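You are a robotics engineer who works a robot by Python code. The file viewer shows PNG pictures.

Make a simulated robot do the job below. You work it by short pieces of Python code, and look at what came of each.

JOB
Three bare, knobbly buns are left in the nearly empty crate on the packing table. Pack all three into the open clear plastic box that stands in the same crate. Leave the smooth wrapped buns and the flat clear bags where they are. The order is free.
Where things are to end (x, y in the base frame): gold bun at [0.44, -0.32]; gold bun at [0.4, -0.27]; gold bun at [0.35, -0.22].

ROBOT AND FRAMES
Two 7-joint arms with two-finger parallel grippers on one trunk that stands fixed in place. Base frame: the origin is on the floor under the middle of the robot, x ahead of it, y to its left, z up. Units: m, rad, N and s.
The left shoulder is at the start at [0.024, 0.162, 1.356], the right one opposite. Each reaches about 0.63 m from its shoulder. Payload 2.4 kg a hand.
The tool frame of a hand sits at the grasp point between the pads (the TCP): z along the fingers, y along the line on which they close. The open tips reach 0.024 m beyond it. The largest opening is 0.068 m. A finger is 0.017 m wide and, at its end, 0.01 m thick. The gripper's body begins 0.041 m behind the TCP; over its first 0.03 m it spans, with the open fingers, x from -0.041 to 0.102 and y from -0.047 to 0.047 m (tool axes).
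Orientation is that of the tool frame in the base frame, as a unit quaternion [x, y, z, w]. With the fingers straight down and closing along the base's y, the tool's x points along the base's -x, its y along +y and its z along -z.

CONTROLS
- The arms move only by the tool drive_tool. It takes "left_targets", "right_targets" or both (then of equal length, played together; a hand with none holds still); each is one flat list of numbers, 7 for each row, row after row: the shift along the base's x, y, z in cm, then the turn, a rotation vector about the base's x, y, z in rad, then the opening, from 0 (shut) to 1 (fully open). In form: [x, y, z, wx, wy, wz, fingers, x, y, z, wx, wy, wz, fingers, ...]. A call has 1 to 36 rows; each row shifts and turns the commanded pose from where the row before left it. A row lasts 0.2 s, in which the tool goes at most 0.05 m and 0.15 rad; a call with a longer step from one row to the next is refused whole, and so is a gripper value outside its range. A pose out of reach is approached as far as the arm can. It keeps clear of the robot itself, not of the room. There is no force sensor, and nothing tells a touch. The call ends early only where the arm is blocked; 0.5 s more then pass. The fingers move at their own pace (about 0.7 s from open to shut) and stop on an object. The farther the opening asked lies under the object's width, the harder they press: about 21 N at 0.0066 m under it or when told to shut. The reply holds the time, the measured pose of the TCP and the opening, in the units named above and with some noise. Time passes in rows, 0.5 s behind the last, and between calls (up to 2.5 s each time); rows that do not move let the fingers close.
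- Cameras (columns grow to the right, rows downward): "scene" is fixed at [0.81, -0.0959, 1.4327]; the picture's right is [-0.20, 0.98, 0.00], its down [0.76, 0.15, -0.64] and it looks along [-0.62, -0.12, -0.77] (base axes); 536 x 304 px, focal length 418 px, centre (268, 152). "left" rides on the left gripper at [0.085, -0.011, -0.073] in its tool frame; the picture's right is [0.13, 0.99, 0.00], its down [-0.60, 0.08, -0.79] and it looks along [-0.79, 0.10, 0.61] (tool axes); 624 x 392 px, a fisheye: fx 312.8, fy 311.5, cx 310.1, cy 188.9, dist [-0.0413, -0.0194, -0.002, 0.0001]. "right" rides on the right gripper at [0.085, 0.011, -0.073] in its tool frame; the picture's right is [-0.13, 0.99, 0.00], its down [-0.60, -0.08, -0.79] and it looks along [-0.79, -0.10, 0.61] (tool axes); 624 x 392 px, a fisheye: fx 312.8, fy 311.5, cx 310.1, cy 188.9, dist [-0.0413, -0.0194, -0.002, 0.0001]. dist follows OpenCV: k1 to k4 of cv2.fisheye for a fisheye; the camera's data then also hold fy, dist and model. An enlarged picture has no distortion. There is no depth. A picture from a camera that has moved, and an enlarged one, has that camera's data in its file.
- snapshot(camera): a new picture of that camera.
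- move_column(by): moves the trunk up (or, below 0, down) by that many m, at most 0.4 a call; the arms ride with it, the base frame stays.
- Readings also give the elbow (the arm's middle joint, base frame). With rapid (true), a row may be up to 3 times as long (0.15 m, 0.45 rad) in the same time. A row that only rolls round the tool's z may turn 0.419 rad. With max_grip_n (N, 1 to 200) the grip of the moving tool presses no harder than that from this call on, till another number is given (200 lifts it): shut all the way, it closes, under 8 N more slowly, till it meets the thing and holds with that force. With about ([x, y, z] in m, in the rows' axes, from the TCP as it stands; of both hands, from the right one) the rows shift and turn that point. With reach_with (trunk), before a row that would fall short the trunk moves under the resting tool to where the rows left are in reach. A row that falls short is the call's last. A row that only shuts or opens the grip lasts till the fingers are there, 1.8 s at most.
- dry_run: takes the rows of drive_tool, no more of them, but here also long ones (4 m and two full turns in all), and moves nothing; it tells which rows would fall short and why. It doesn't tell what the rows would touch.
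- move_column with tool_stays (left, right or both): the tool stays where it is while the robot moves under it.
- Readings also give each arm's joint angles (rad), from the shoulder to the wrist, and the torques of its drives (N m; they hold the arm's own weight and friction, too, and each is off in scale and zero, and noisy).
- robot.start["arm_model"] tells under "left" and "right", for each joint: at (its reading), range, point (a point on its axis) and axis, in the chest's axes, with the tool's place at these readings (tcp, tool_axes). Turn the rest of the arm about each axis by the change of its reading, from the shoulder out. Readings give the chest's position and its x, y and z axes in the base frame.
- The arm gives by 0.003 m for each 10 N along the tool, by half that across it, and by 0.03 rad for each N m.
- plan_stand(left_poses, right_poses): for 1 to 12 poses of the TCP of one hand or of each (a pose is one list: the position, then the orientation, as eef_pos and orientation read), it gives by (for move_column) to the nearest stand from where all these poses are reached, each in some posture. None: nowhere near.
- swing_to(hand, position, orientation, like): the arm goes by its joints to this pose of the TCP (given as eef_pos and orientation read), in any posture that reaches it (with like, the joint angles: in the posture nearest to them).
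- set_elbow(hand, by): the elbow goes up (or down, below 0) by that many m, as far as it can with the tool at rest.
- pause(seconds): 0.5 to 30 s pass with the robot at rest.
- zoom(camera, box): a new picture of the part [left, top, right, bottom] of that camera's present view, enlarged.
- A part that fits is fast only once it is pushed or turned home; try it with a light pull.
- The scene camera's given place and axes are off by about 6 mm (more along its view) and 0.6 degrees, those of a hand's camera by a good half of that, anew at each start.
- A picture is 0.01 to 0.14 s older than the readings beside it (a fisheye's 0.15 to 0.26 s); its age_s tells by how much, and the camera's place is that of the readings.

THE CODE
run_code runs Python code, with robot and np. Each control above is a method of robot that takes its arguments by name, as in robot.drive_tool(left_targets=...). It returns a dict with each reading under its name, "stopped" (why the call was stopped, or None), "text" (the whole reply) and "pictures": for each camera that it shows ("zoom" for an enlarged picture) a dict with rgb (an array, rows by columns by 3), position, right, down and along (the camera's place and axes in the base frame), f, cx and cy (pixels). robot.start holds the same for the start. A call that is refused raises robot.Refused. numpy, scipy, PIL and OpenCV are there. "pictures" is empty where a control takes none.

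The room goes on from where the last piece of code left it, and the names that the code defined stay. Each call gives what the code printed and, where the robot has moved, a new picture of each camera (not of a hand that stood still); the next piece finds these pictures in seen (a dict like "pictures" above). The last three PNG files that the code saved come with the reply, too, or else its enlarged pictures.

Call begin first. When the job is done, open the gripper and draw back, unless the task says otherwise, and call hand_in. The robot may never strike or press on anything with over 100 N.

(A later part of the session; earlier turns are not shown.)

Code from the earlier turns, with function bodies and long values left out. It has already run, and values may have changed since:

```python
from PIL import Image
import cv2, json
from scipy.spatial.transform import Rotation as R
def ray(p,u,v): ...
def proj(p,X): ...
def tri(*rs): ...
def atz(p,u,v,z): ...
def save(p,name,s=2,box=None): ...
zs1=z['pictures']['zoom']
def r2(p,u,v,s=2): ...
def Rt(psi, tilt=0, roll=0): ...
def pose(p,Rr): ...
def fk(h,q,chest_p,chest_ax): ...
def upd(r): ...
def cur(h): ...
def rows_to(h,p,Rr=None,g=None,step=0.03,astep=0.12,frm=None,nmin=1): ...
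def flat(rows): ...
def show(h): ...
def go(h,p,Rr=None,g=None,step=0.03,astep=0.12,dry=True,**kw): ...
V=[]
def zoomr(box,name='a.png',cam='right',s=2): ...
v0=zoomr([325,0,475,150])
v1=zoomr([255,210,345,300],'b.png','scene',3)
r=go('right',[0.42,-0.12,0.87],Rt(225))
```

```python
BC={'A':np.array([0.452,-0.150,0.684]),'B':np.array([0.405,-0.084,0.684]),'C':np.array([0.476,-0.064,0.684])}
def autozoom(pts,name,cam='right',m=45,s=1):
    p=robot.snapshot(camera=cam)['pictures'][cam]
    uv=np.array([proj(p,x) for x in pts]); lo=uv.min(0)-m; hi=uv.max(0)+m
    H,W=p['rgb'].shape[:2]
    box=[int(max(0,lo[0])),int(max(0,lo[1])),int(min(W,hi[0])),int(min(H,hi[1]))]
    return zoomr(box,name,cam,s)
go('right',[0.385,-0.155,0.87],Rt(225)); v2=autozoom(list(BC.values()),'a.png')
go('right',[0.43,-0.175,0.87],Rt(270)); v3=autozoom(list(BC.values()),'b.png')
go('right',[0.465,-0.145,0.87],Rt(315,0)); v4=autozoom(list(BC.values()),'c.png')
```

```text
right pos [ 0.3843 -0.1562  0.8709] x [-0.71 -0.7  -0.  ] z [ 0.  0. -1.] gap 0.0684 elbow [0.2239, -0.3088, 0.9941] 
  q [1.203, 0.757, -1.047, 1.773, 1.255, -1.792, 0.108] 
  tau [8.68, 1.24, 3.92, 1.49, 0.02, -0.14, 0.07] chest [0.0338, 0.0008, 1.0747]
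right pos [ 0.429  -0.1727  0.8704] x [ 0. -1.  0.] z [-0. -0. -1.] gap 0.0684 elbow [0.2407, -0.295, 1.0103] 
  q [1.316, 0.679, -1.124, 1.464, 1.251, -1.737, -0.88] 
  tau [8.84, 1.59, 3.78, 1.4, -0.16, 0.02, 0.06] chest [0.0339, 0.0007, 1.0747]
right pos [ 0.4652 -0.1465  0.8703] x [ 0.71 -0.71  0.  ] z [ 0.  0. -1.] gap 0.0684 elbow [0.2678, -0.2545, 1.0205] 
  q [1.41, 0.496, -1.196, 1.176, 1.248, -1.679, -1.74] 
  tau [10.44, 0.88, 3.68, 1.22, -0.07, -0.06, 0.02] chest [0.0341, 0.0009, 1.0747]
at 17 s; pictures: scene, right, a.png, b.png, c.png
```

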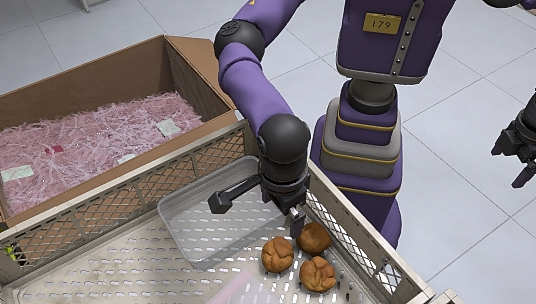

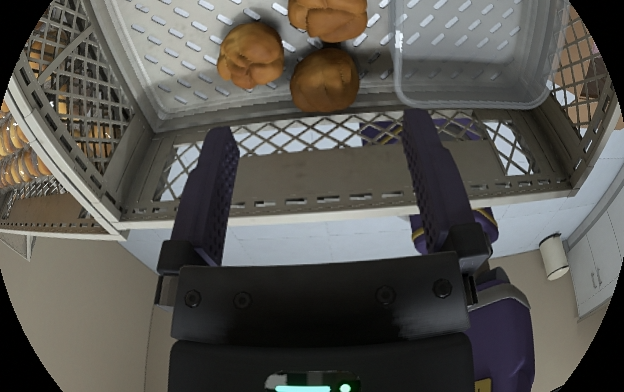

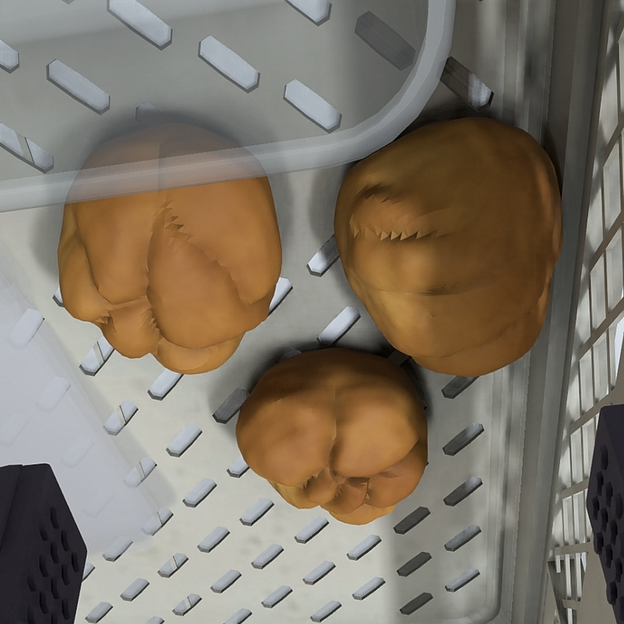

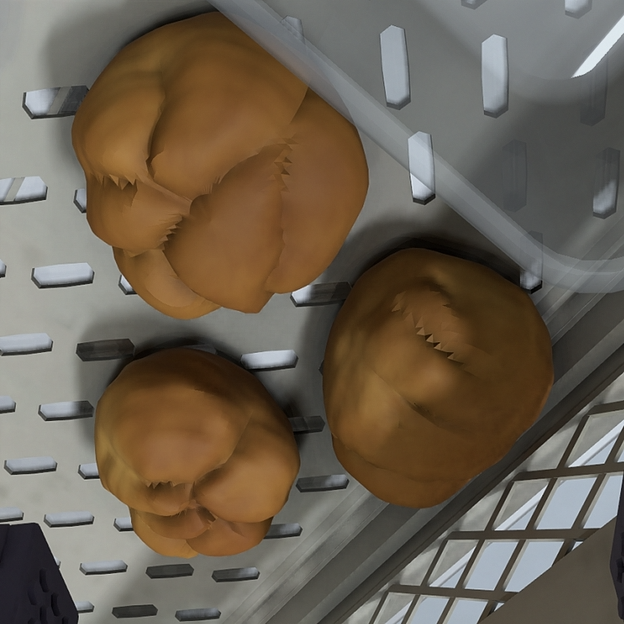

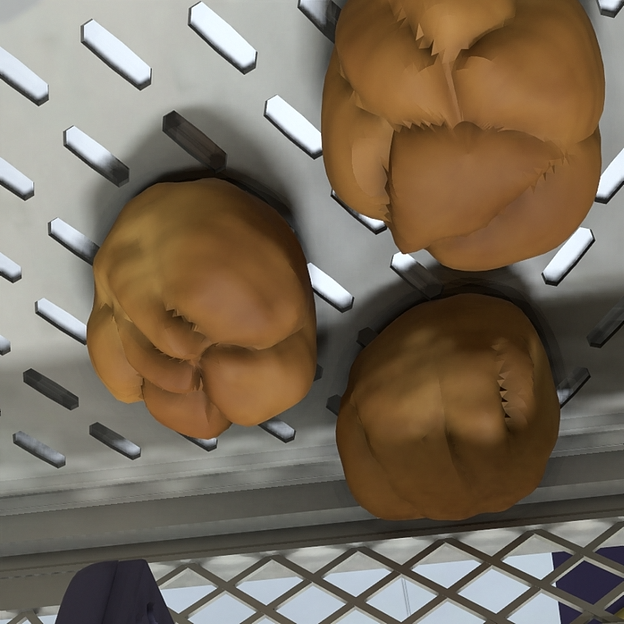

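```python
go('right',[0.43,-0.085,0.86],Rt(330,30)); v5=autozoom(list(BC.values()),'a.png',m=55,s=2)
print(v5['position'])
```

```text
right pos [ 0.4301 -0.084   0.8587] x [ 0.75 -0.44  0.5 ] z [ 0.43 -0.24 -0.87] gap 0.0684 elbow [0.2668, -0.2464, 1.0091] 
  q [1.395, 0.475, -1.473, 1.763, 0.789, -1.688, -1.372] 
  tau [9.01, 0.48, 4.22, 1.31, -0.42, -0.16, 0.04] chest [0.034, 0.0014, 1.0742]
[ 0.4572 -0.1122  0.9661]
at 20 s; pictures: scene, right, a.png
```

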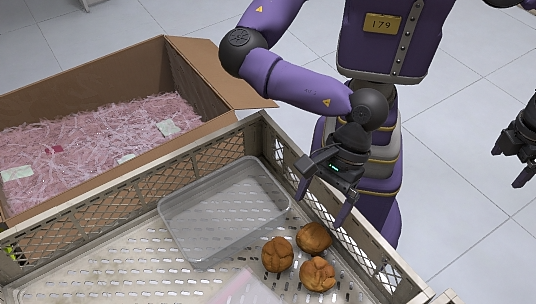

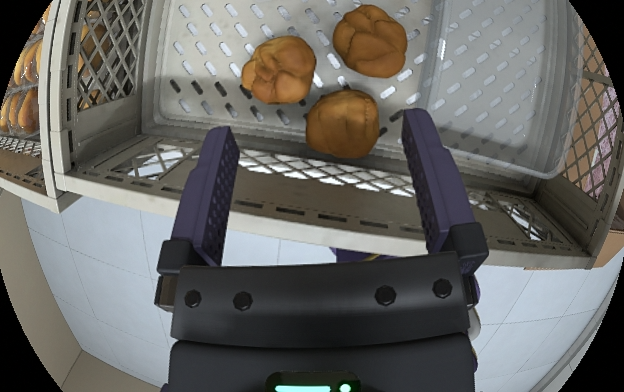

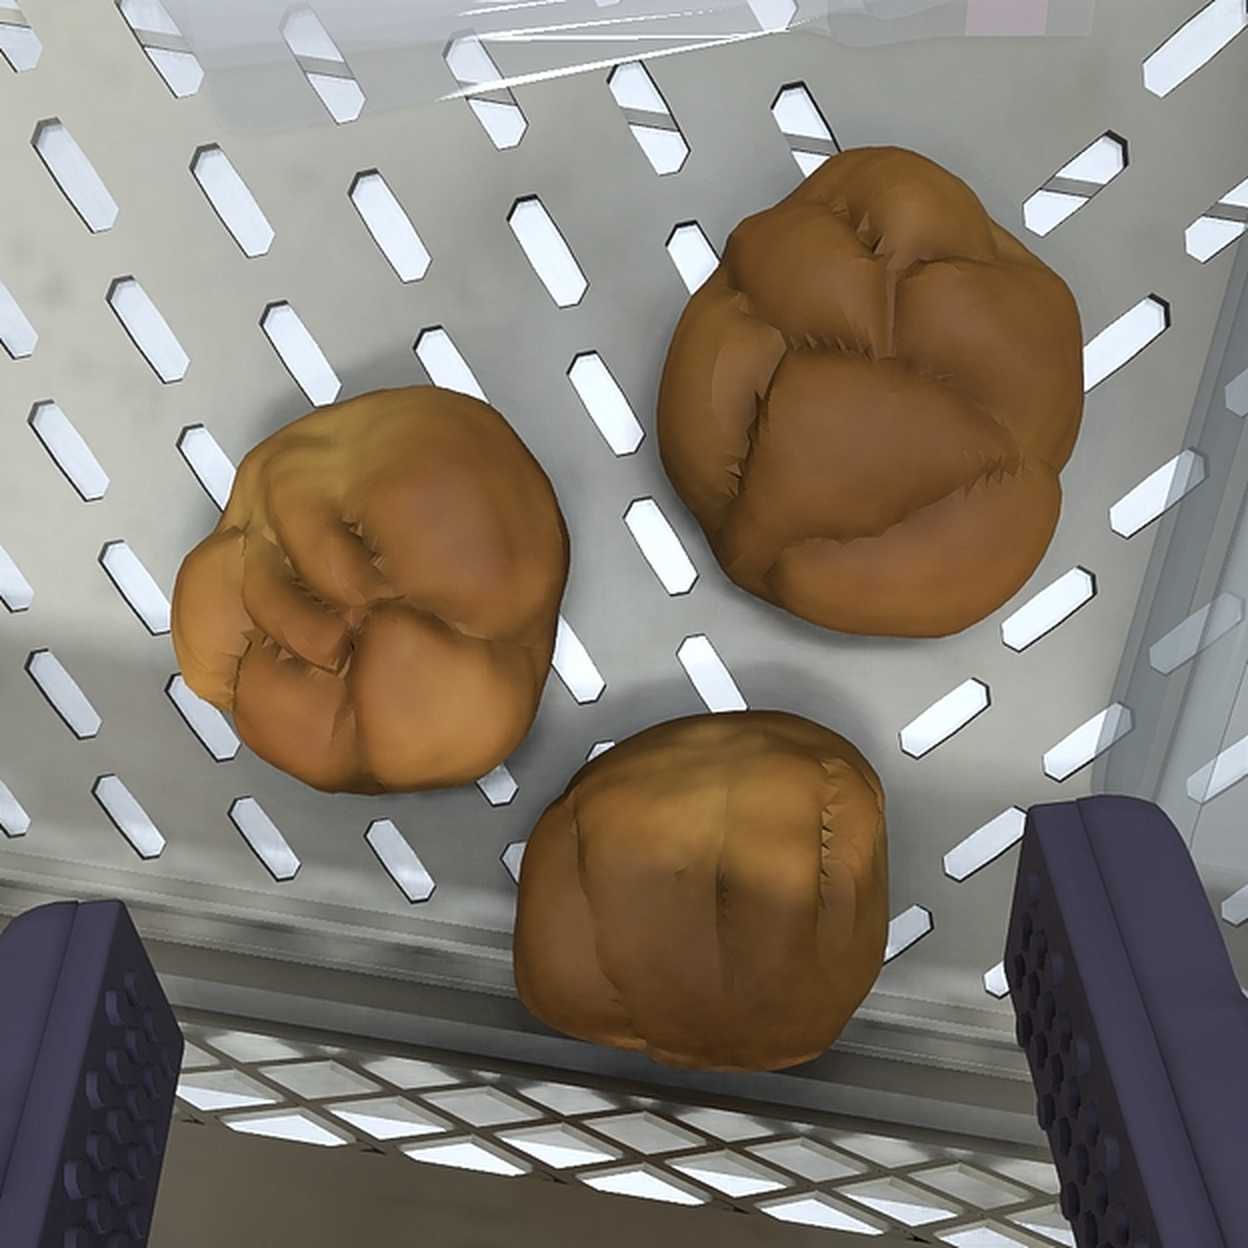

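```python
def projN(p,X):
    X=X-p['position']; x,y,z=X@p['right'],X@p['down'],X@p['along']
    if p.get('model')=='fisheye':
        r=np.hypot(x,y)+1e-12; th=np.arctan2(r,z); k=p['dist']
        td=th*(1+k[0]*th**2+k[1]*th**4+k[2]*th**6+k[3]*th**8)
        return p['cx']+p['f']*td*x/r,p['cy']+p['fy']*td*y/r
    return p['cx']+p['f']*x/z,p['cy']+p.get('fy',p['f'])*y/z
def mask(p):
    im=p['rgb'].astype(np.float32); r,g,b=im[...,0],im[...,1],im[...,2]
    m=((r-b)/(r+1)>0.3)&(r>g*1.12)&(r>30)
    m=cv2.morphologyEx(m.astype(np.uint8),cv2.MORPH_OPEN,np.ones((3,3)))
    return cv2.morphologyEx(m,cv2.MORPH_CLOSE,np.ones((5,5)))
def ortho(p,z,x0,x1,y0,y1,res=0.00025,img=None):
    xs=np.arange(x1,x0,-res); ys=np.arange(y1,y0,-res)   # up=+x, left=+y
    X,Y=np.meshgrid(xs,ys,indexing='ij'); P=np.stack([X,Y,np.full_like(X,z)],-1)
    u,v=projN(p,P)
    return cv2.remap((p['rgb'] if img is None else img).astype(np.uint8),u.astype(np.float32),v.astype(np.float32),cv2.INTER_LINEAR),xs,ys
# features
print('A top',tri(r2(v5,880,355),r2(v4,455,122,1),r2(v3,195,197,1),r2(v2,148,298,1)))
print('C top',tri(r2(v5,352,622),r2(v4,200,365,1),r2(v3,193,500,1),r2(v2,338,480,1)))
# floor height by photo-consistency
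for zf in np.arange(0.650,0.672,0.002):
    ims=[ortho(p,zf,0.36,0.53,-0.2,0.0,0.0005)[0].astype(float).mean(-1) for p in (v0,v2,v3,v4,v5)]
    ms=[(ortho(p,zf,0.36,0.53,-0.2,0.0,0.0005,img=(1-cv2.dilate(mask(p),np.ones((15,15))))*255)[0]>250) for p in (v0,v2,v3,v4,v5)]
    hp=[i-cv2.GaussianBlur(i,(0,0),6) for i in ims]; out=[]
    for i in range(4):
        m=cv2.erode((ms[i]&ms[4]).astype(np.uint8),np.ones((15,15)))>0
        out.append(np.corrcoef(hp[i][m],hp[4][m])[0,1])
    print(round(zf,3),np.round(out,2))
Image.fromarray(np.vstack([np.hstack([mask(p)*255 for p in (v0,v2,v3)]),np.hstack([mask(p)*255 for p in (v4,v5,v5)])])).save('a.png')
```

```text
A top (array([ 0.4596, -0.155 ,  0.7022]), [0.0029, 0.0017, 0.0023, 0.0032])
C top (array([ 0.4781, -0.0693,  0.7034]), [0.0022, 0.0016, 0.0015, 0.0017])
0.65 [ 0.02  0.1   0.09 -0.02]
0.652 [0.02 0.09 0.09 0.01]
0.654 [-0.01  0.07  0.07  0.02]
0.656 [-0.03  0.06  0.05  0.04]
0.658 [-0.02  0.07  0.02  0.08]
0.66 [-0.    0.09  0.    0.13]
0.662 [0.03 0.04 0.02 0.11]
0.664 [ 0.09  0.02  0.05 -0.04]
0.666 [ 0.06  0.    0.07 -0.05]
0.668 [ 0.03 -0.    0.08 -0.05]
0.67 [ 0.02 -0.01  0.02 -0.06]
0.672 [ 0.01  0.   -0.08 -0.06]
at 20 s; pictures: a.png
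```

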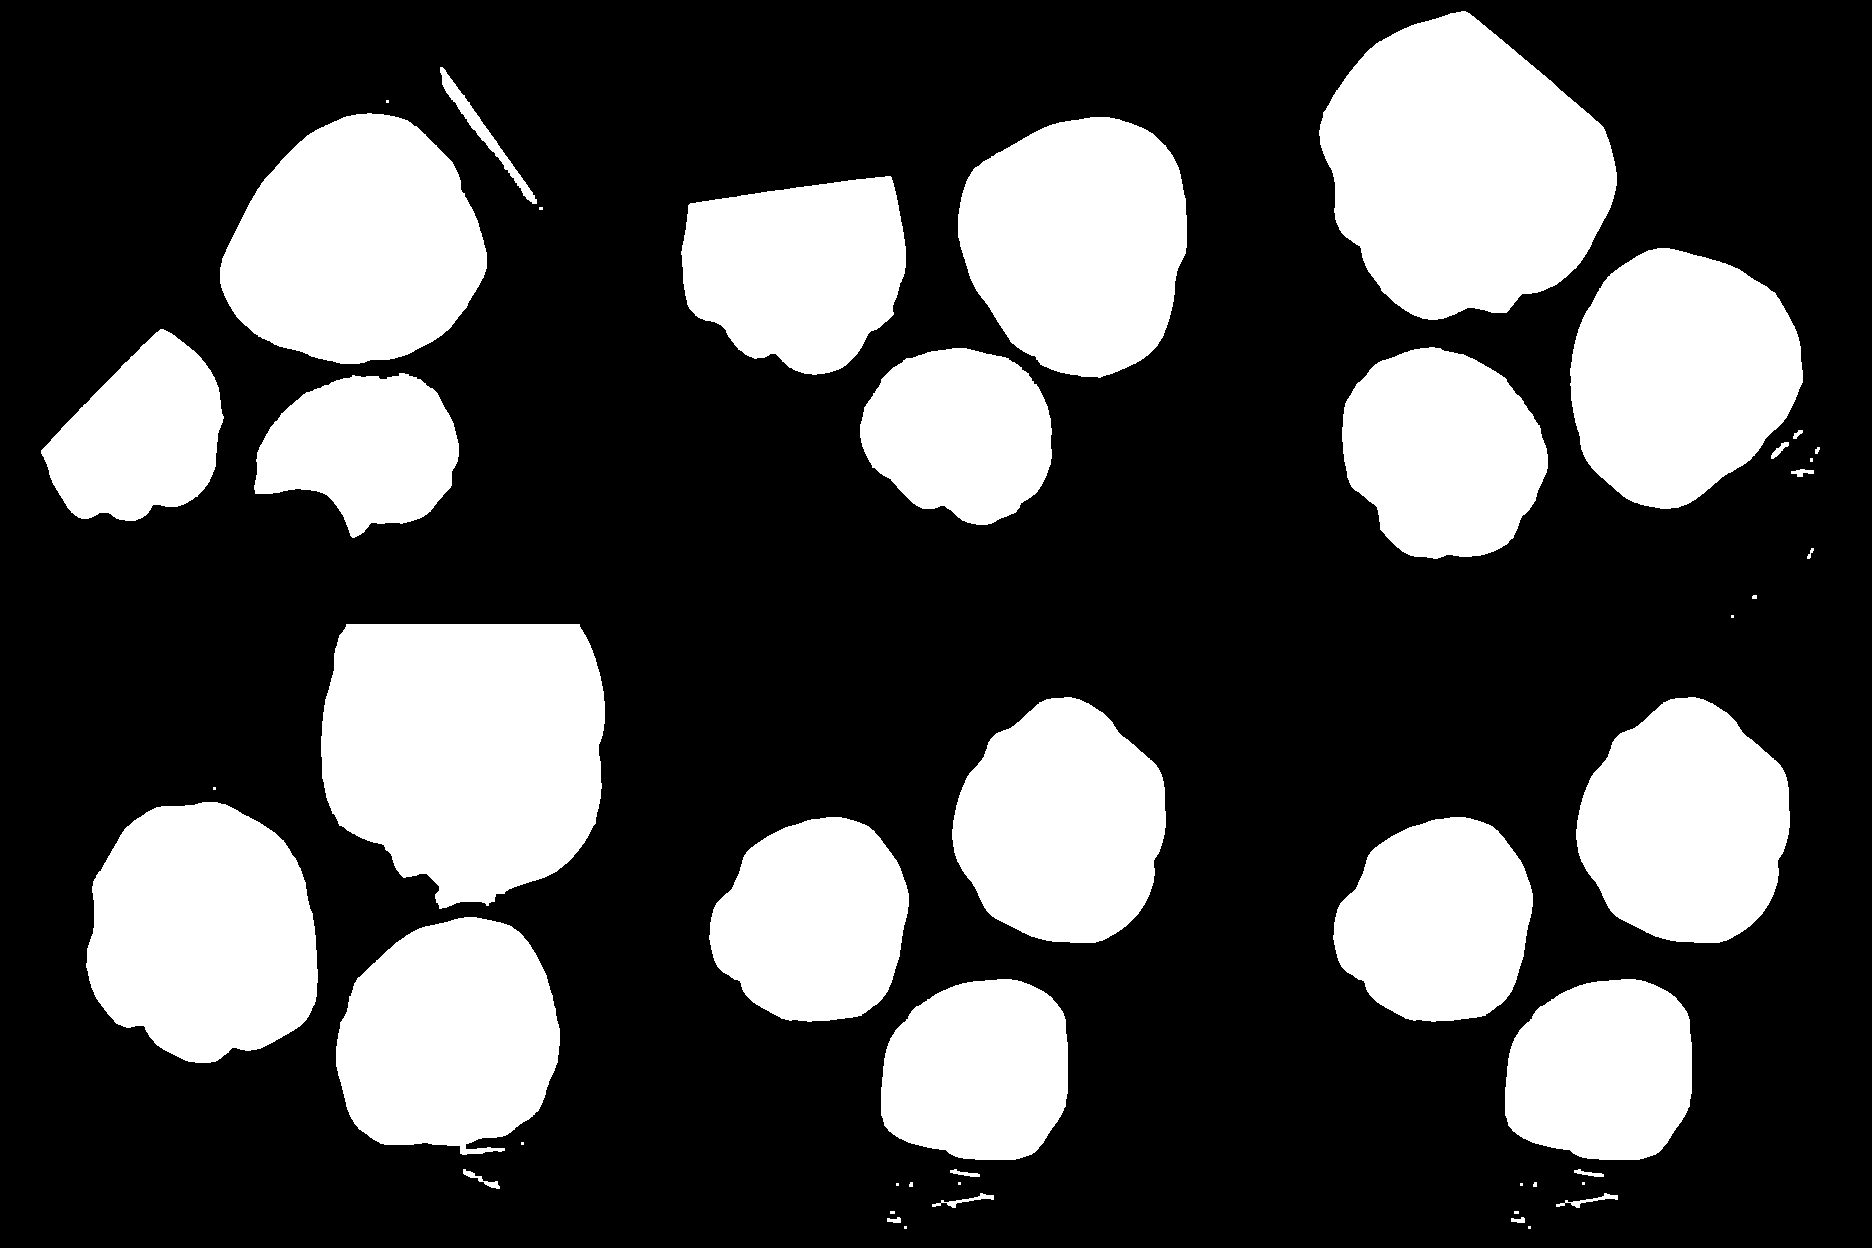

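```python
ims=[ortho(p,0.66,0.34,0.54,-0.21,0.01,0.0004)[0] for p in (v0,v2,v3,v4,v5,v1)]
Image.fromarray(np.vstack([np.hstack(ims[:3]),np.hstack(ims[3:])])).save('a.png')
```

```text
at 20 s; pictures: a.png
```

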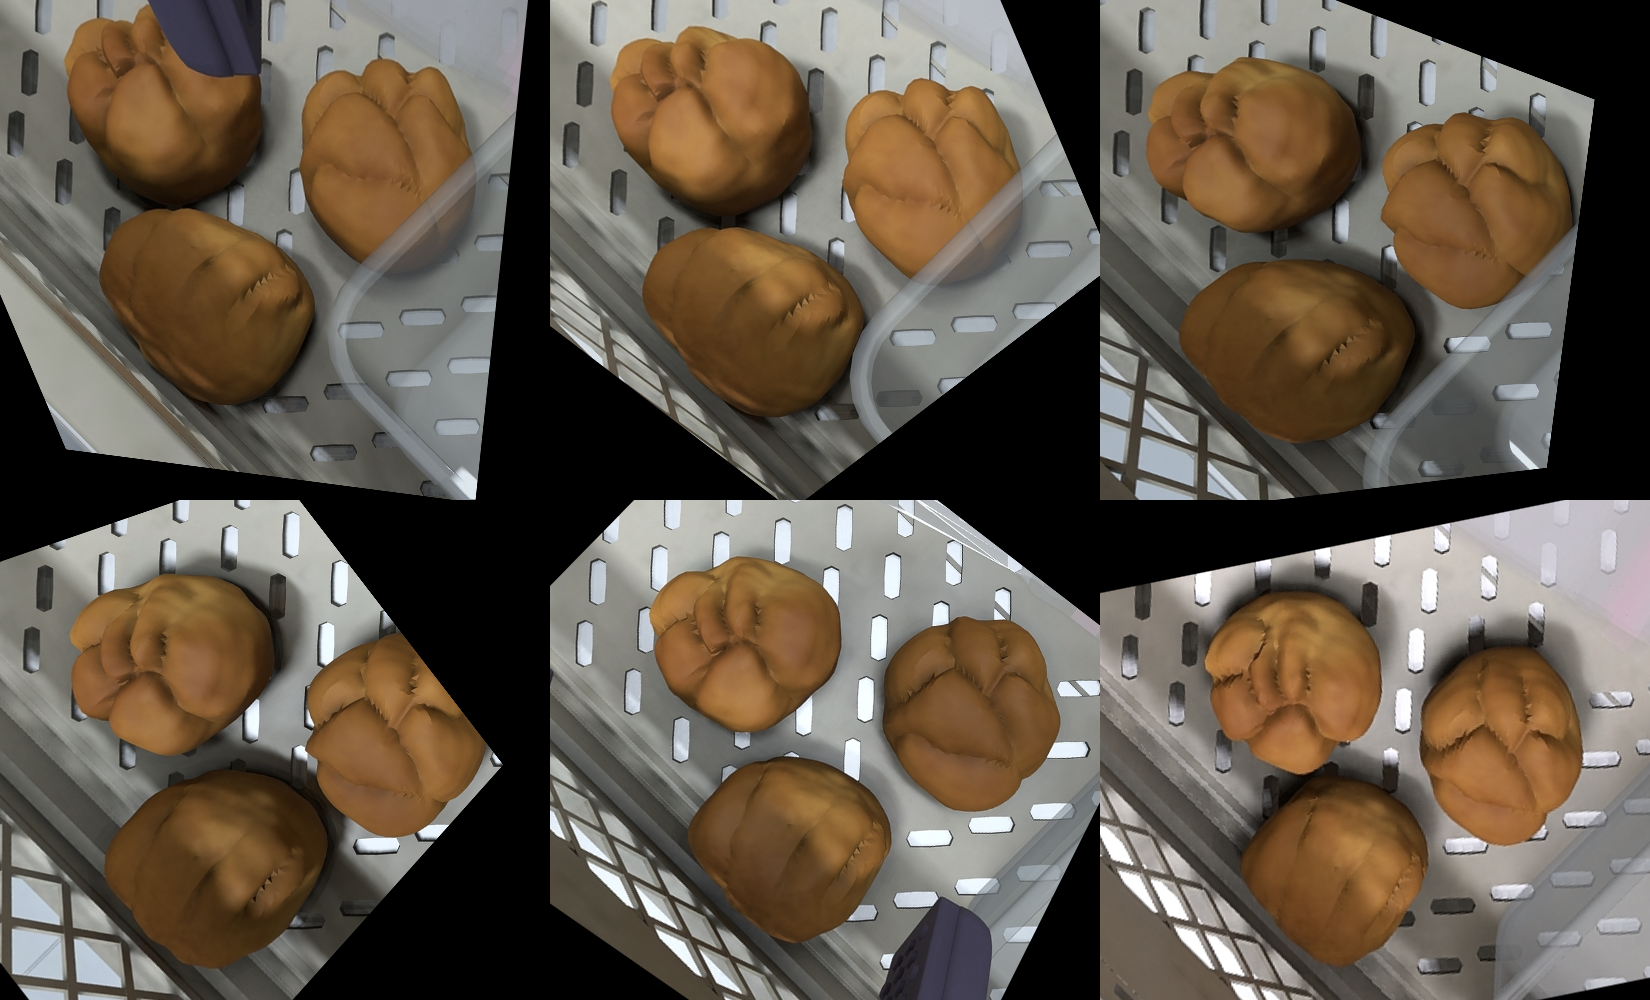

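```python
from scipy.optimize import least_squares
views=[v0,v2,v3,v4,v5]
def o2w(c,r): return np.array([0.54-r*0.0004,0.01-c*0.0004,0.66])
slots={
 1:{0:(64,181),1:(69,191),4:(83,191)},
 2:{0:(22,124),1:(28,133),2:(21,144),3:(32,149),4:(36,141)},
 3:{0:(31,62),1:(40,71),2:(34,84),3:(44,88),4:(48,81)},
 4:{0:(361,330),1:(362,337),2:(367,344),3:(377,346),4:(380,338)},
 5:{0:(422,317),1:(425,324),2:(429,330),4:(441,325)},
 6:{0:(408,378),1:(411,385),4:(427,386)},
 7:{1:(283,20),2:(279,33),3:(291,35),4:(294,27)},
 8:{2:(328,82),3:(339,82),4:(342,75)},
}
obs=[]
for k,d in slots.items():
    for i,cr in d.items(): obs.append((k,i,proj(views[i],o2w(*cr))))
for i,uv in {4:(440,177),3:(455,122),2:(195,197),1:(148,298)}.items(): pass
for i,uv in {4:(176,311),3:(200,365),2:(193,500),1:(338,480)}.items(): obs.append((9,i,np.array(uv,float)))
def corr(p,m,e=np.zeros(6)):
    M=np.array([p['right'],p['down'],p['along']]).T
    q=dict(p); q['position']=p['position']+M@m[:3]+e[:3]
    M2=R.from_rotvec(e[3:]).as_matrix()@M@R.from_rotvec(m[3:]).as_matrix()
    q['right'],q['down'],q['along']=M2.T; return q
x0=np.concatenate([np.zeros(6),np.zeros(30),[0.66],np.concatenate([o2w(*list(slots[k].values())[0])[:2] for k in slots]),[0.478,-0.069,0.703]])
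def res(x):
    m=x[:6];E=x[6:36].reshape(5,6);zf=x[36];P=x[37:53].reshape(8,2);Ct=x[53:56]
    vs=[corr(views[i],m,E[i]) for i in range(5)];r=[]
    for k,i,uv in obs:
        X=Ct if k==9 else np.r_[P[k-1],zf]
        r+=list((proj(vs[i],X)-uv)/(3 if k<9 else 5))
    r+=list(m[:3]/0.003)+list(m[3:]/0.006)+list((E[:,:3]/0.0007).ravel())+list((E[:,3:]/0.002).ravel())
    return np.array(r)
sol=least_squares(res,x0,x_scale=0.001); x=sol.x
sd=np.sqrt(np.diag(np.linalg.inv(sol.jac.T@sol.jac)))
print('mount',x[:6].round(4),sd[:6].round(4),'floor',x[36],sd[36],'Ctop',x[53:56],'cost',sol.cost); print(x[6:36].reshape(5,6).round(4))
MNT=x[:6].copy(); VE=x[6:36].reshape(5,6).copy()
print(np.round(res(x)[:2*len(obs)],1))
```

```text
mount [-0.0034  0.0018  0.0009  0.0036  0.0012  0.0011] [0.0015 0.0018 0.0024 0.0045 0.0047 0.0048] floor 0.6663510954886023 0.0034030825968767537 Ctop [ 0.48038101 -0.06789385  0.70314168] cost 15.75727048146418
[[-0.     -0.0001 -0.0001 -0.0009  0.0006  0.0012]
 [-0.0002  0.0001  0.0002  0.0007  0.0001  0.002 ]
 [ 0.0002 -0.0001  0.0001 -0.0004 -0.0002 -0.0014]
 [ 0.0003  0.0004 -0.0001  0.0004 -0.0004 -0.0014]
 [-0.0003 -0.0003 -0.     -0.0008  0.0007 -0.001 ]]
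[-0.3 -0.1 -0.4  0.7  0.3  0.8  0.7 -1.   1.2  0.3 -0.2 -0.7 -0.4 -1.
  0.1 -1.   0.  -1.2  1.6  0.1 -0.2 -0.3 -0.3 -0.7 -0.1 -1.  -0.2  0.7
 -1.3 -0.4  0.4  0.5 -0.1  0.9 -0.   0.5 -0.4  0.7 -0.8  0.   0.8  0.7
  0.1  0.3 -0.1  0.3 -0.2 -0.   0.   0.7  1.2 -0.2 -0.6 -0.7 -0.1  0.1
  0.1 -0.1 -0.9 -0.2  0.3  0.6  0.1 -0.   0.6 -0.2 -0.3 -0.4  0.1  0.6
  0.4 -0.2]
at 20 s; pictures: none, as the robot has not moved
```

```python
from PIL import ImageDraw
from scipy import ndimage as ndi
zf_=robot.zoom(camera='right',box=[190,60,450,270])['pictures']['zoom']
def toolpts(P,h='right'):
    p,Rr=cur(h); return p+Rr.apply(P)
im=Image.fromarray(zf_['rgb']).resize((1248,1248),Image.LANCZOS); d=ImageDraw.Draw(im)
for q,col in ((zf_,'red'),(corr(zf_,MNT),'lime')):
  for sy in (-1,1):
    for sx in (-1,1):
      for zz_ in (0.024,0,-0.02):
        u,v=proj(q,toolpts([sx*0.0085,sy*0.0342,zz_]))*2+.5; d.ellipse([u-3,v-3,u+3,v+3],fill=col)
im.save('a.png')
c5=corr(v5,MNT,VE[4])
o,xs,ys=ortho(c5,0.686,0.34,0.54,-0.21,0.01,0.00025)
m,_,_=ortho(c5,0.686,0.34,0.54,-0.21,0.01,0.00025,img=mask(v5)*255)
lab,n=ndi.label(m>127); OUT={}
for k,c in BC.items():
    l=lab[int((0.54-c[0])/0.00025),int((0.01-c[1])/0.00025)]
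    i,j=np.nonzero(lab==l); P=np.c_[xs[i],ys[j]]; OUT[k]=P
    print(k,'centre',P.mean(0).round(4))
    s=''
    for a in range(0,180,10):
        e=np.array([np.cos(np.radians(a)),np.sin(np.radians(a))]); n_=np.array([-e[1],e[0]])
        t=P@e; st=np.abs((P-P.mean(0))@n_)<0.0085
        s+=f' {a}:{(t.max()-t.min())*1000:.1f}/{(t[st].max()-t[st].min())*1000:.1f}'
    print(s)
Image.fromarray(o).save('b.png')
```

```text
A centre [ 0.4562 -0.1517]
 0:71.5/71.5 10:71.3/71.3 20:70.2/70.2 30:69.4/69.4 40:68.2/68.2 50:67.4/67.4 60:67.5/67.5 70:67.2/67.2 80:66.5/66.5 90:65.0/65.0 100:64.6/64.6 110:64.4/64.3 120:65.4/65.3 130:67.4/67.4 140:68.9/68.9 150:71.0/70.7 160:72.1/72.1 170:72.0/72.0
B centre [ 0.4074 -0.0862]
 0:68.5/68.5 10:68.6/68.6 20:68.2/68.2 30:68.2/68.2 40:68.2/68.2 50:67.6/67.6 60:68.9/68.6 70:72.2/71.5 80:74.4/74.4 90:74.8/74.8 100:74.0/74.0 110:71.8/71.4 120:68.7/68.0 130:66.4/66.4 140:65.3/65.3 150:65.5/65.1 160:66.8/66.8 170:67.8/67.8
C centre [ 0.482  -0.0695]
 0:64.2/64.2 10:64.5/64.5 20:64.2/63.2 30:65.3/65.1 40:65.8/65.8 50:68.4/68.3 60:70.2/70.2 70:71.2/71.2 80:71.2/71.2 90:70.3/70.0 100:69.2/69.2 110:69.1/69.1 120:68.5/68.5 130:67.2/67.2 140:65.2/65.2 150:63.5/63.5 160:63.8/63.8 170:64.3/64.3
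at 20 s; pictures: a.png, b.png
```

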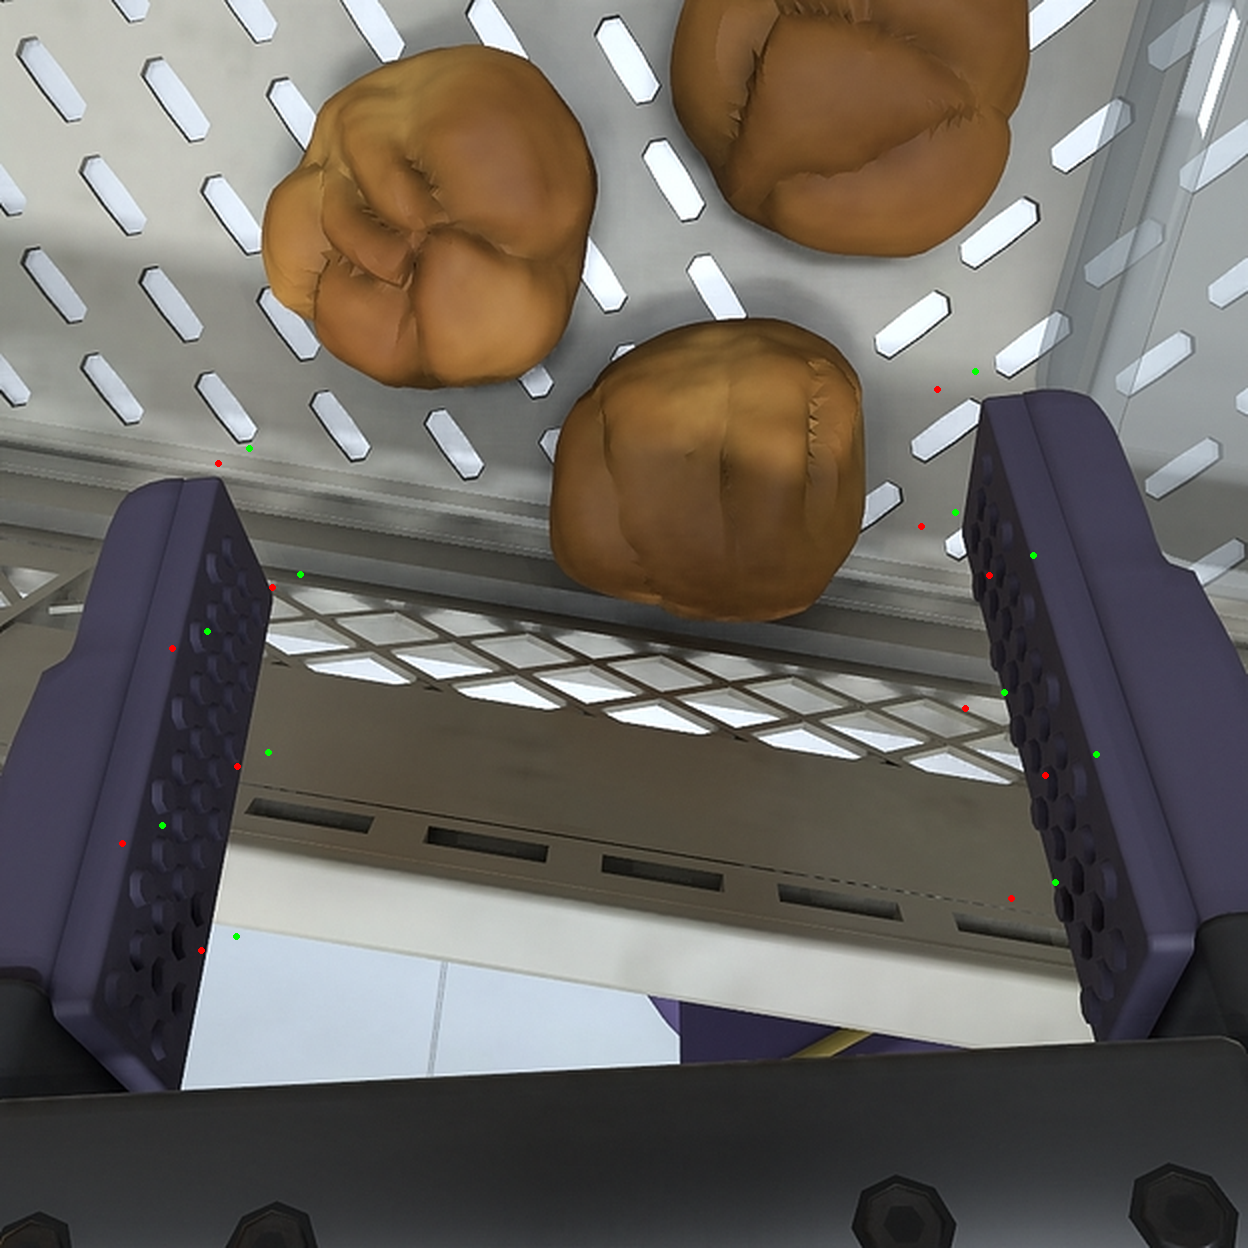

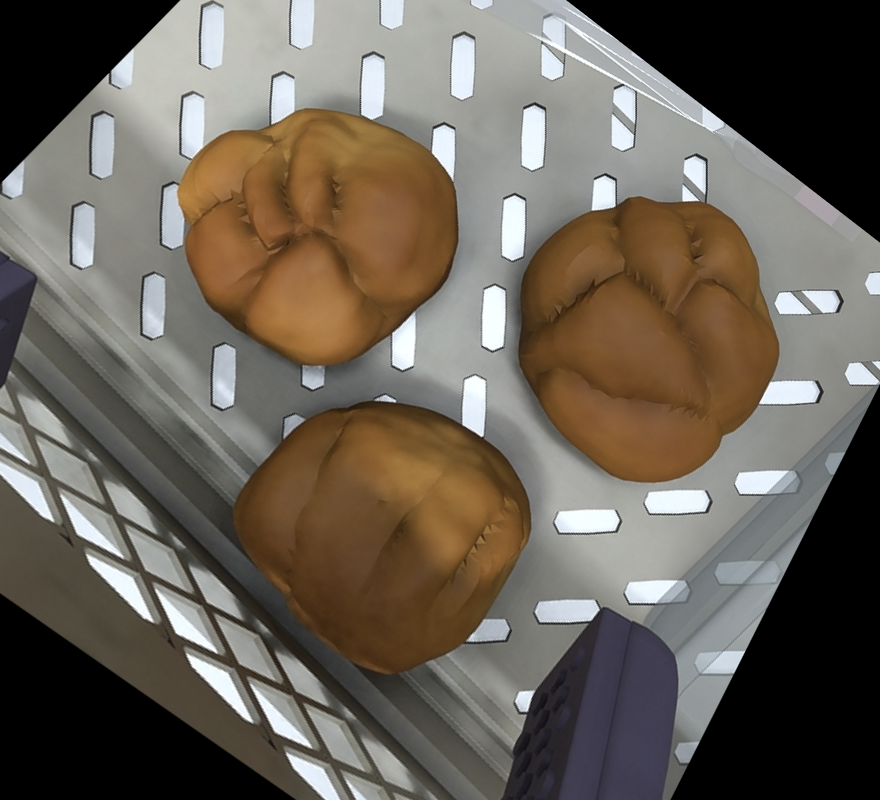

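```python
pT,RT=cur('right')
tips=[((217,477),1,-1),((272,592),-1,-1),((982,400),1,1),((962,525),-1,1)]
def res2(x):
    r=list(res(x[:56])); hg,tz,hw,ox=x[56:60]; q=corr(zf_,x[:6])
    for uv,sx,sy in tips:
        r+=list((proj(q,pT+RT.apply([ox+sx*hw,sy*hg,tz]))-(np.array(uv)-.5)/2)/2.0)
    r+=[(hg-0.0345)/0.001,(tz-0.023)/0.001,(hw-0.008)/0.001,ox/0.0005]
    return np.array(r)
sol=least_squares(res2,np.r_[x,0.034,0.024,0.008,0],x_scale=0.001); x2=sol.x
sd=np.sqrt(np.diag(np.linalg.inv(sol.jac.T@sol.jac)))
print('mount',x2[:6].round(4),sd[:6].round(4),'floor',x2[36],sd[36],'Ctop',x2[53:56],'fing',x2[56:].round(4),'cost',sol.cost); print(res2(x2)[-12:].round(1))
MNT=x2[:6].copy(); VE=x2[6:36].reshape(5,6).copy(); ZF=x2[36]
cv=[corr(views[i],MNT,VE[i]) for i in range(5)]
# scene camera correction from slots
sobs={1:(75,204),2:(29,156),3:(43,97),4:(366,346),5:(425,333),6:(412,391),7:(282,52),8:(330,100)}
SP=x2[37:53].reshape(8,2)
def rs(m): 
    q=corr(v1,m); return np.r_[np.concatenate([(proj(q,np.r_[SP[k-1],ZF])-proj(v1,o2w(*cr)))/1.5 for k,cr in sobs.items()]),m[:3]/0.008,m[3:]/0.01]
MS=least_squares(rs,np.zeros(6),x_scale=0.001).x; print('scene',MS.round(4),rs(MS).round(1))
cs=corr(v1,MS)
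def hull(c,vs,res=0.001):
    g=np.mgrid[-0.045:0.045:res,-0.045:0.045:res,ZF:ZF+0.08:res].reshape(3,-1).T+[c[0],c[1],0]
    ok=np.ones(len(g),bool)
    for p in vs:
        m=cv2.dilate(mask(p),np.ones((3,3))); u,v=projN(p,g); u=np.round(u).astype(int); v=np.round(v).astype(int)
        ins=(u>=0)&(v>=0)&(u<m.shape[1])&(v<m.shape[0])
        ok[ins]&=m[v[ins],u[ins]]>0
    n=int(round(len(g)**0))
    sh=np.mgrid[-0.045:0.045:res,-0.045:0.045:res,ZF:ZF+0.08:res].shape[1:]
    lab,_=ndi.label(ndi.binary_opening(ok.reshape(sh),iterations=2)); l=lab[sh[0]//2,sh[1]//2,20]
    return g[(lab==l).ravel()]
H={'A':hull([0.456,-0.152],[cv[3],cv[4],cs]),'B':hull([0.407,-0.086],cv+[cs]),'C':hull([0.482,-0.069],cv[1:]+[cs])}
for k,P in H.items():
    print(k,P.mean(0).round(4),'top',P[:,2].max().round(3))
    for zl_ in np.arange(ZF+0.002,P[:,2].max(),0.006):
        Q=P[np.abs(P[:,2]-zl_)<0.0006][:,:2]
        if len(Q): print('  z%.3f'%zl_,Q.mean(0).round(4),[int(round(1000*np.ptp(Q@[np.cos(a),np.sin(a)]))) for a in np.radians(range(0,180,15))])
```

```text
mount [-0.0016  0.0001  0.003   0.0018 -0.0018 -0.    ] [0.0005 0.001  0.0019 0.0041 0.0037 0.0033] floor 0.6669321242505051 0.0024681317022140505 Ctop [ 0.47943855 -0.06874226  0.70338014] fing [ 0.0352  0.0225  0.0077 -0.0001] cost 18.101217861132184
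[ 0.7  0.  -0.4 -0.2 -0.1 -0.4  0.2  0.4  0.7 -0.5 -0.3 -0.1]
scene [-0.0049  0.0088 -0.0087  0.0113  0.002   0.0031] [-0.3 -1.9 -1.9 -0.3 -0.4 -0.3  0.9 -0.9  0.6 -1.   1.3 -1.4 -0.3  2.4
  0.2  3.2 -0.6  1.1 -1.1  1.1  0.2  0.3]
A [ 0.4576 -0.1518  0.6968] top 0.746
  z0.669 [ 0.4536 -0.153 ] [72, 72, 69, 64, 65, 67, 66, 65, 64, 66, 70, 73]
  z0.675 [ 0.4551 -0.1526] [73, 72, 70, 65, 66, 66, 65, 65, 65, 66, 72, 74]
  z0.681 [ 0.4557 -0.1521] [72, 72, 70, 66, 67, 67, 65, 64, 66, 68, 72, 73]
  z0.687 [ 0.4557 -0.1517] [71, 70, 69, 66, 67, 66, 64, 62, 65, 67, 70, 71]
  z0.693 [ 0.4561 -0.1513] [68, 68, 67, 64, 65, 65, 61, 60, 63, 64, 67, 69]
  z0.699 [ 0.4571 -0.1513] [64, 65, 64, 62, 62, 61, 58, 57, 60, 62, 64, 65]
  z0.705 [ 0.4582 -0.1513] [61, 61, 61, 58, 58, 57, 54, 54, 57, 58, 60, 61]
  z0.711 [ 0.4594 -0.1512] [57, 57, 57, 54, 55, 54, 49, 50, 54, 54, 56, 57]
  z0.717 [ 0.4605 -0.1514] [52, 53, 53, 50, 51, 50, 46, 47, 49, 50, 52, 53]
  z0.723 [ 0.4616 -0.1514] [48, 50, 50, 47, 48, 46, 42, 43, 45, 46, 48, 49]
  z0.729 [ 0.4628 -0.1516] [45, 46, 46, 44, 44, 42, 38, 39, 41, 42, 44, 45]
  z0.735 [ 0.4641 -0.1516] [41, 42, 42, 40, 39, 37, 33, 35, 37, 37, 40, 41]
  z0.741 [ 0.4652 -0.1518] [36, 38, 38, 36, 35, 32, 29, 30, 32, 33, 35, 36]
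B [ 0.4065 -0.0874  0.6903] top 0.739
  z0.669 [ 0.4061 -0.0858] [61, 63, 61, 58, 62, 67, 70, 71, 67, 62, 62, 61]
  z0.675 [ 0.4062 -0.0866] [64, 66, 65, 62, 66, 70, 73, 72, 68, 64, 64, 64]
  z0.681 [ 0.4059 -0.0869] [66, 68, 68, 66, 68, 73, 74, 73, 68, 64, 64, 65]
  z0.687 [ 0.4063 -0.0863] [66, 68, 68, 66, 68, 72, 73, 72, 66, 62, 62, 64]
  z0.693 [ 0.4067 -0.0862] [62, 65, 65, 64, 67, 71, 73, 70, 64, 58, 58, 60]
  z0.699 [ 0.4069 -0.0868] [55, 58, 59, 60, 62, 66, 68, 67, 61, 54, 52, 53]
  z0.705 [ 0.4071 -0.0883] [48, 51, 52, 54, 56, 60, 61, 60, 54, 49, 46, 46]
  z0.711 [ 0.4073 -0.0901] [40, 43, 44, 47, 50, 53, 54, 53, 48, 42, 39, 39]
  z0.717 [ 0.4073 -0.0917] [33, 36, 37, 40, 43, 46, 47, 45, 41, 35, 32, 32]
  z0.723 [ 0.4074 -0.0933] [25, 28, 29, 32, 36, 39, 39, 37, 32, 27, 25, 24]
  z0.729 [ 0.4074 -0.095 ] [16, 19, 21, 24, 27, 28, 28, 26, 22, 20, 17, 16]
  z0.735 [ 0.4072 -0.0969] [7, 9, 11, 13, 15, 16, 16, 15, 13, 11, 9, 8]
C [ 0.4791 -0.0719  0.69  ] top 0.746
  z0.669 [ 0.4815 -0.0672] [59, 59, 59, 59, 62, 64, 64, 65, 66, 64, 62, 61]
  z0.675 [ 0.4813 -0.0686] [63, 64, 63, 62, 66, 68, 67, 67, 67, 64, 64, 63]
  z0.681 [ 0.481  -0.0696] [64, 64, 65, 65, 69, 70, 68, 68, 67, 65, 63, 64]
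  z0.687 [ 0.4802 -0.0703] [62, 63, 65, 66, 70, 70, 69, 67, 66, 64, 62, 62]
  z0.693 [ 0.4791 -0.0715] [57, 59, 61, 63, 67, 67, 66, 67, 65, 62, 58, 56]
  z0.699 [ 0.4782 -0.0733] [51, 52, 54, 56, 60, 62, 62, 64, 62, 57, 53, 50]
  z0.705 [ 0.4773 -0.0752] [45, 46, 48, 48, 53, 56, 57, 59, 57, 52, 47, 44]
  z0.711 [ 0.4759 -0.0771] [39, 41, 44, 45, 45, 50, 52, 54, 52, 47, 42, 38]
  z0.717 [ 0.4741 -0.0791] [33, 34, 38, 40, 40, 42, 43, 45, 43, 39, 34, 32]
  z0.723 [ 0.4718 -0.081 ] [27, 28, 33, 35, 36, 35, 35, 36, 35, 31, 27, 26]
  z0.729 [ 0.4681 -0.0842] [20, 22, 25, 28, 31, 31, 29, 26, 21, 18, 18, 19]
  z0.735 [ 0.466 -0.091] [11, 15, 17, 20, 22, 24, 23, 21, 18, 14, 11, 9]
  z0.741 [ 0.4664 -0.0965] [8, 9, 10, 11, 13, 14, 15, 15, 13, 11, 9, 8]
at 20 s; pictures: none, as the robot has not moved
```

```python
go('right',[0.40,-0.255,0.90],Rt(315,35)); 
b1=robot.snapshot(camera='right')['pictures']['right']
b1z=zoomr([150,0,470,270],'a.png')
go('right',[0.45,-0.16,0.89],Rt(390-360,10)) 
```

```text
right pos [ 0.4    -0.253   0.9009] x [ 0.58 -0.57  0.57] z [ 0.4  -0.41 -0.82] gap 0.0684 elbow [0.1849, -0.3562, 1.0385] 
  q [1.414, 1.052, -1.386, 2.063, 0.819, -1.703, -1.412] 
  tau [7.56, 0.92, 4.29, 0.83, -0.48, -0.13, 0.04] chest [0.0342, -0.0002, 1.0754]
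right pos [ 0.4506 -0.1605  0.8894] x [0.85 0.49 0.17] z [ 0.15  0.09 -0.98] gap 0.0684 elbow [0.2435, -0.306, 1.0444] 
  q [1.531, 0.754, -1.393, 1.51, 1.41, -1.452, -2.923] 
  tau [9.11, 1.03, 4.45, 1.01, -0.15, 0.16, 0.02] chest [0.0356, 0.0014, 1.0743]
at 25 s; pictures: scene, right, a.png
```

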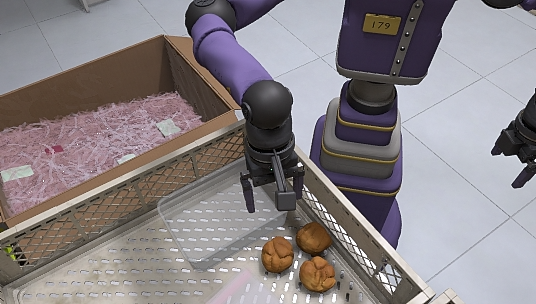

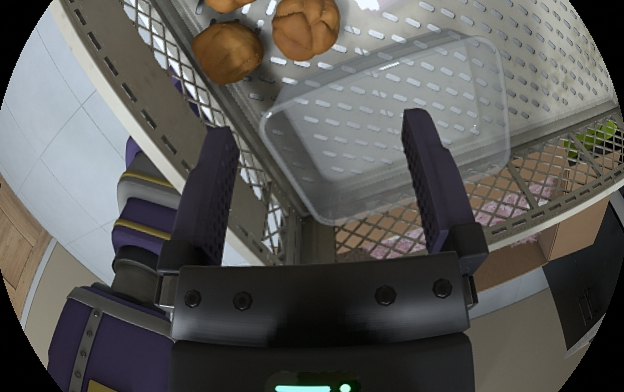

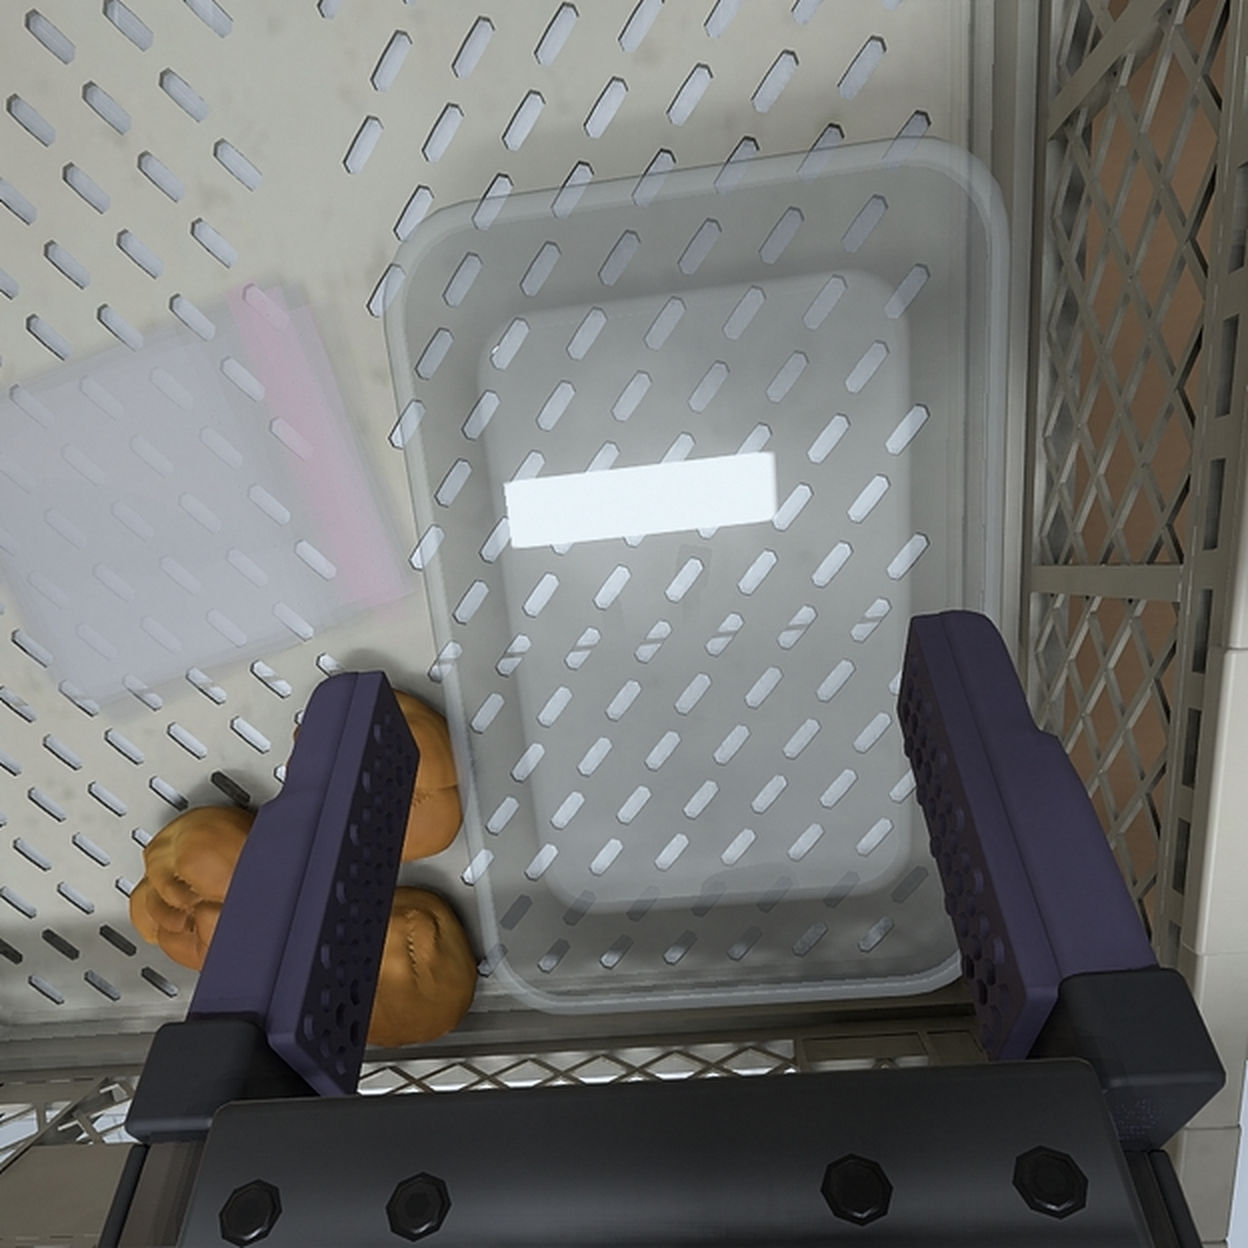

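```python
b2z=zoomr([180,0,530,260],'c.png',s=1)
O=np.array([0.212,-0.230]); eu=np.array([1,1])/2**.5; ev=np.array([1,-1])/2**.5
def uv2w(u,v,z): return np.r_[O+u*eu+v*ev,z]
def w2uv(p): return np.array([(p[:2]-O)@eu,(p[:2]-O)@ev]).round(4)
def orthouv(p,z,u0=-0.03,u1=0.37,v0_=-0.03,v1_=0.31,res=0.0005,grid=True):
    us=np.arange(u1,u0,-res); vs=np.arange(v1_,v0_,-res)
    Vv,U=np.meshgrid(vs,us,indexing='ij'); P=np.concatenate([O+U[...,None]*eu+Vv[...,None]*ev,np.full(U.shape+(1,),z)],-1)
    a,b=projN(p,P); im=cv2.remap(p['rgb'].astype(np.uint8),a.astype(np.float32),b.astype(np.float32),cv2.INTER_LINEAR).copy()
    if grid:
        for u in np.arange(0,u1,0.05):
            c=int(round((u1-u)/res)); im[::4,c]=[255,0,0]; cv2.putText(im,'%.2f'%u,(c+2,12),0,0.4,(255,255,0))
        for v in np.arange(0,v1_,0.05):
            r=int(round((v1_-v)/res)); im[r,::4]=[255,0,0]; cv2.putText(im,'%.2f'%v,(2,r-2),0,0.4,(255,255,0))
    return im
ims=[orthouv(corr(b1z,MNT),0.738),orthouv(corr(b2z,MNT),0.738),orthouv(corr(zs1,MS),0.738),orthouv(corr(b1z,MNT),ZF+0.002)]
Image.fromarray(np.vstack([np.hstack(ims[:2]),np.hstack(ims[2:])])).save('a.png')
go('right',[0.44,-0.16,0.91],Rt(330,0)); 
for ro in (45,-45): print(ro,Rt(270,0,ro).as_matrix()[:,2].round(2))
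```

```text
right pos [ 0.4386 -0.1596  0.9114] x [ 0.86 -0.51  0.01] z [ 0.01 -0.   -1.  ] gap 0.0684 elbow [0.2529, -0.2898, 1.0586] 
  q [1.58, 0.661, -1.368, 1.419, 1.452, -1.684, -1.871] 
  tau [10.09, -0.09, 3.83, 0.63, -0.14, -0.04, -0.01] chest [0.0348, 0.0006, 1.0751]
45 [ 0.71 -0.   -0.71]
-45 [-0.71  0.   -0.71]
at 27 s; pictures: scene, right, c.png, a.png
```

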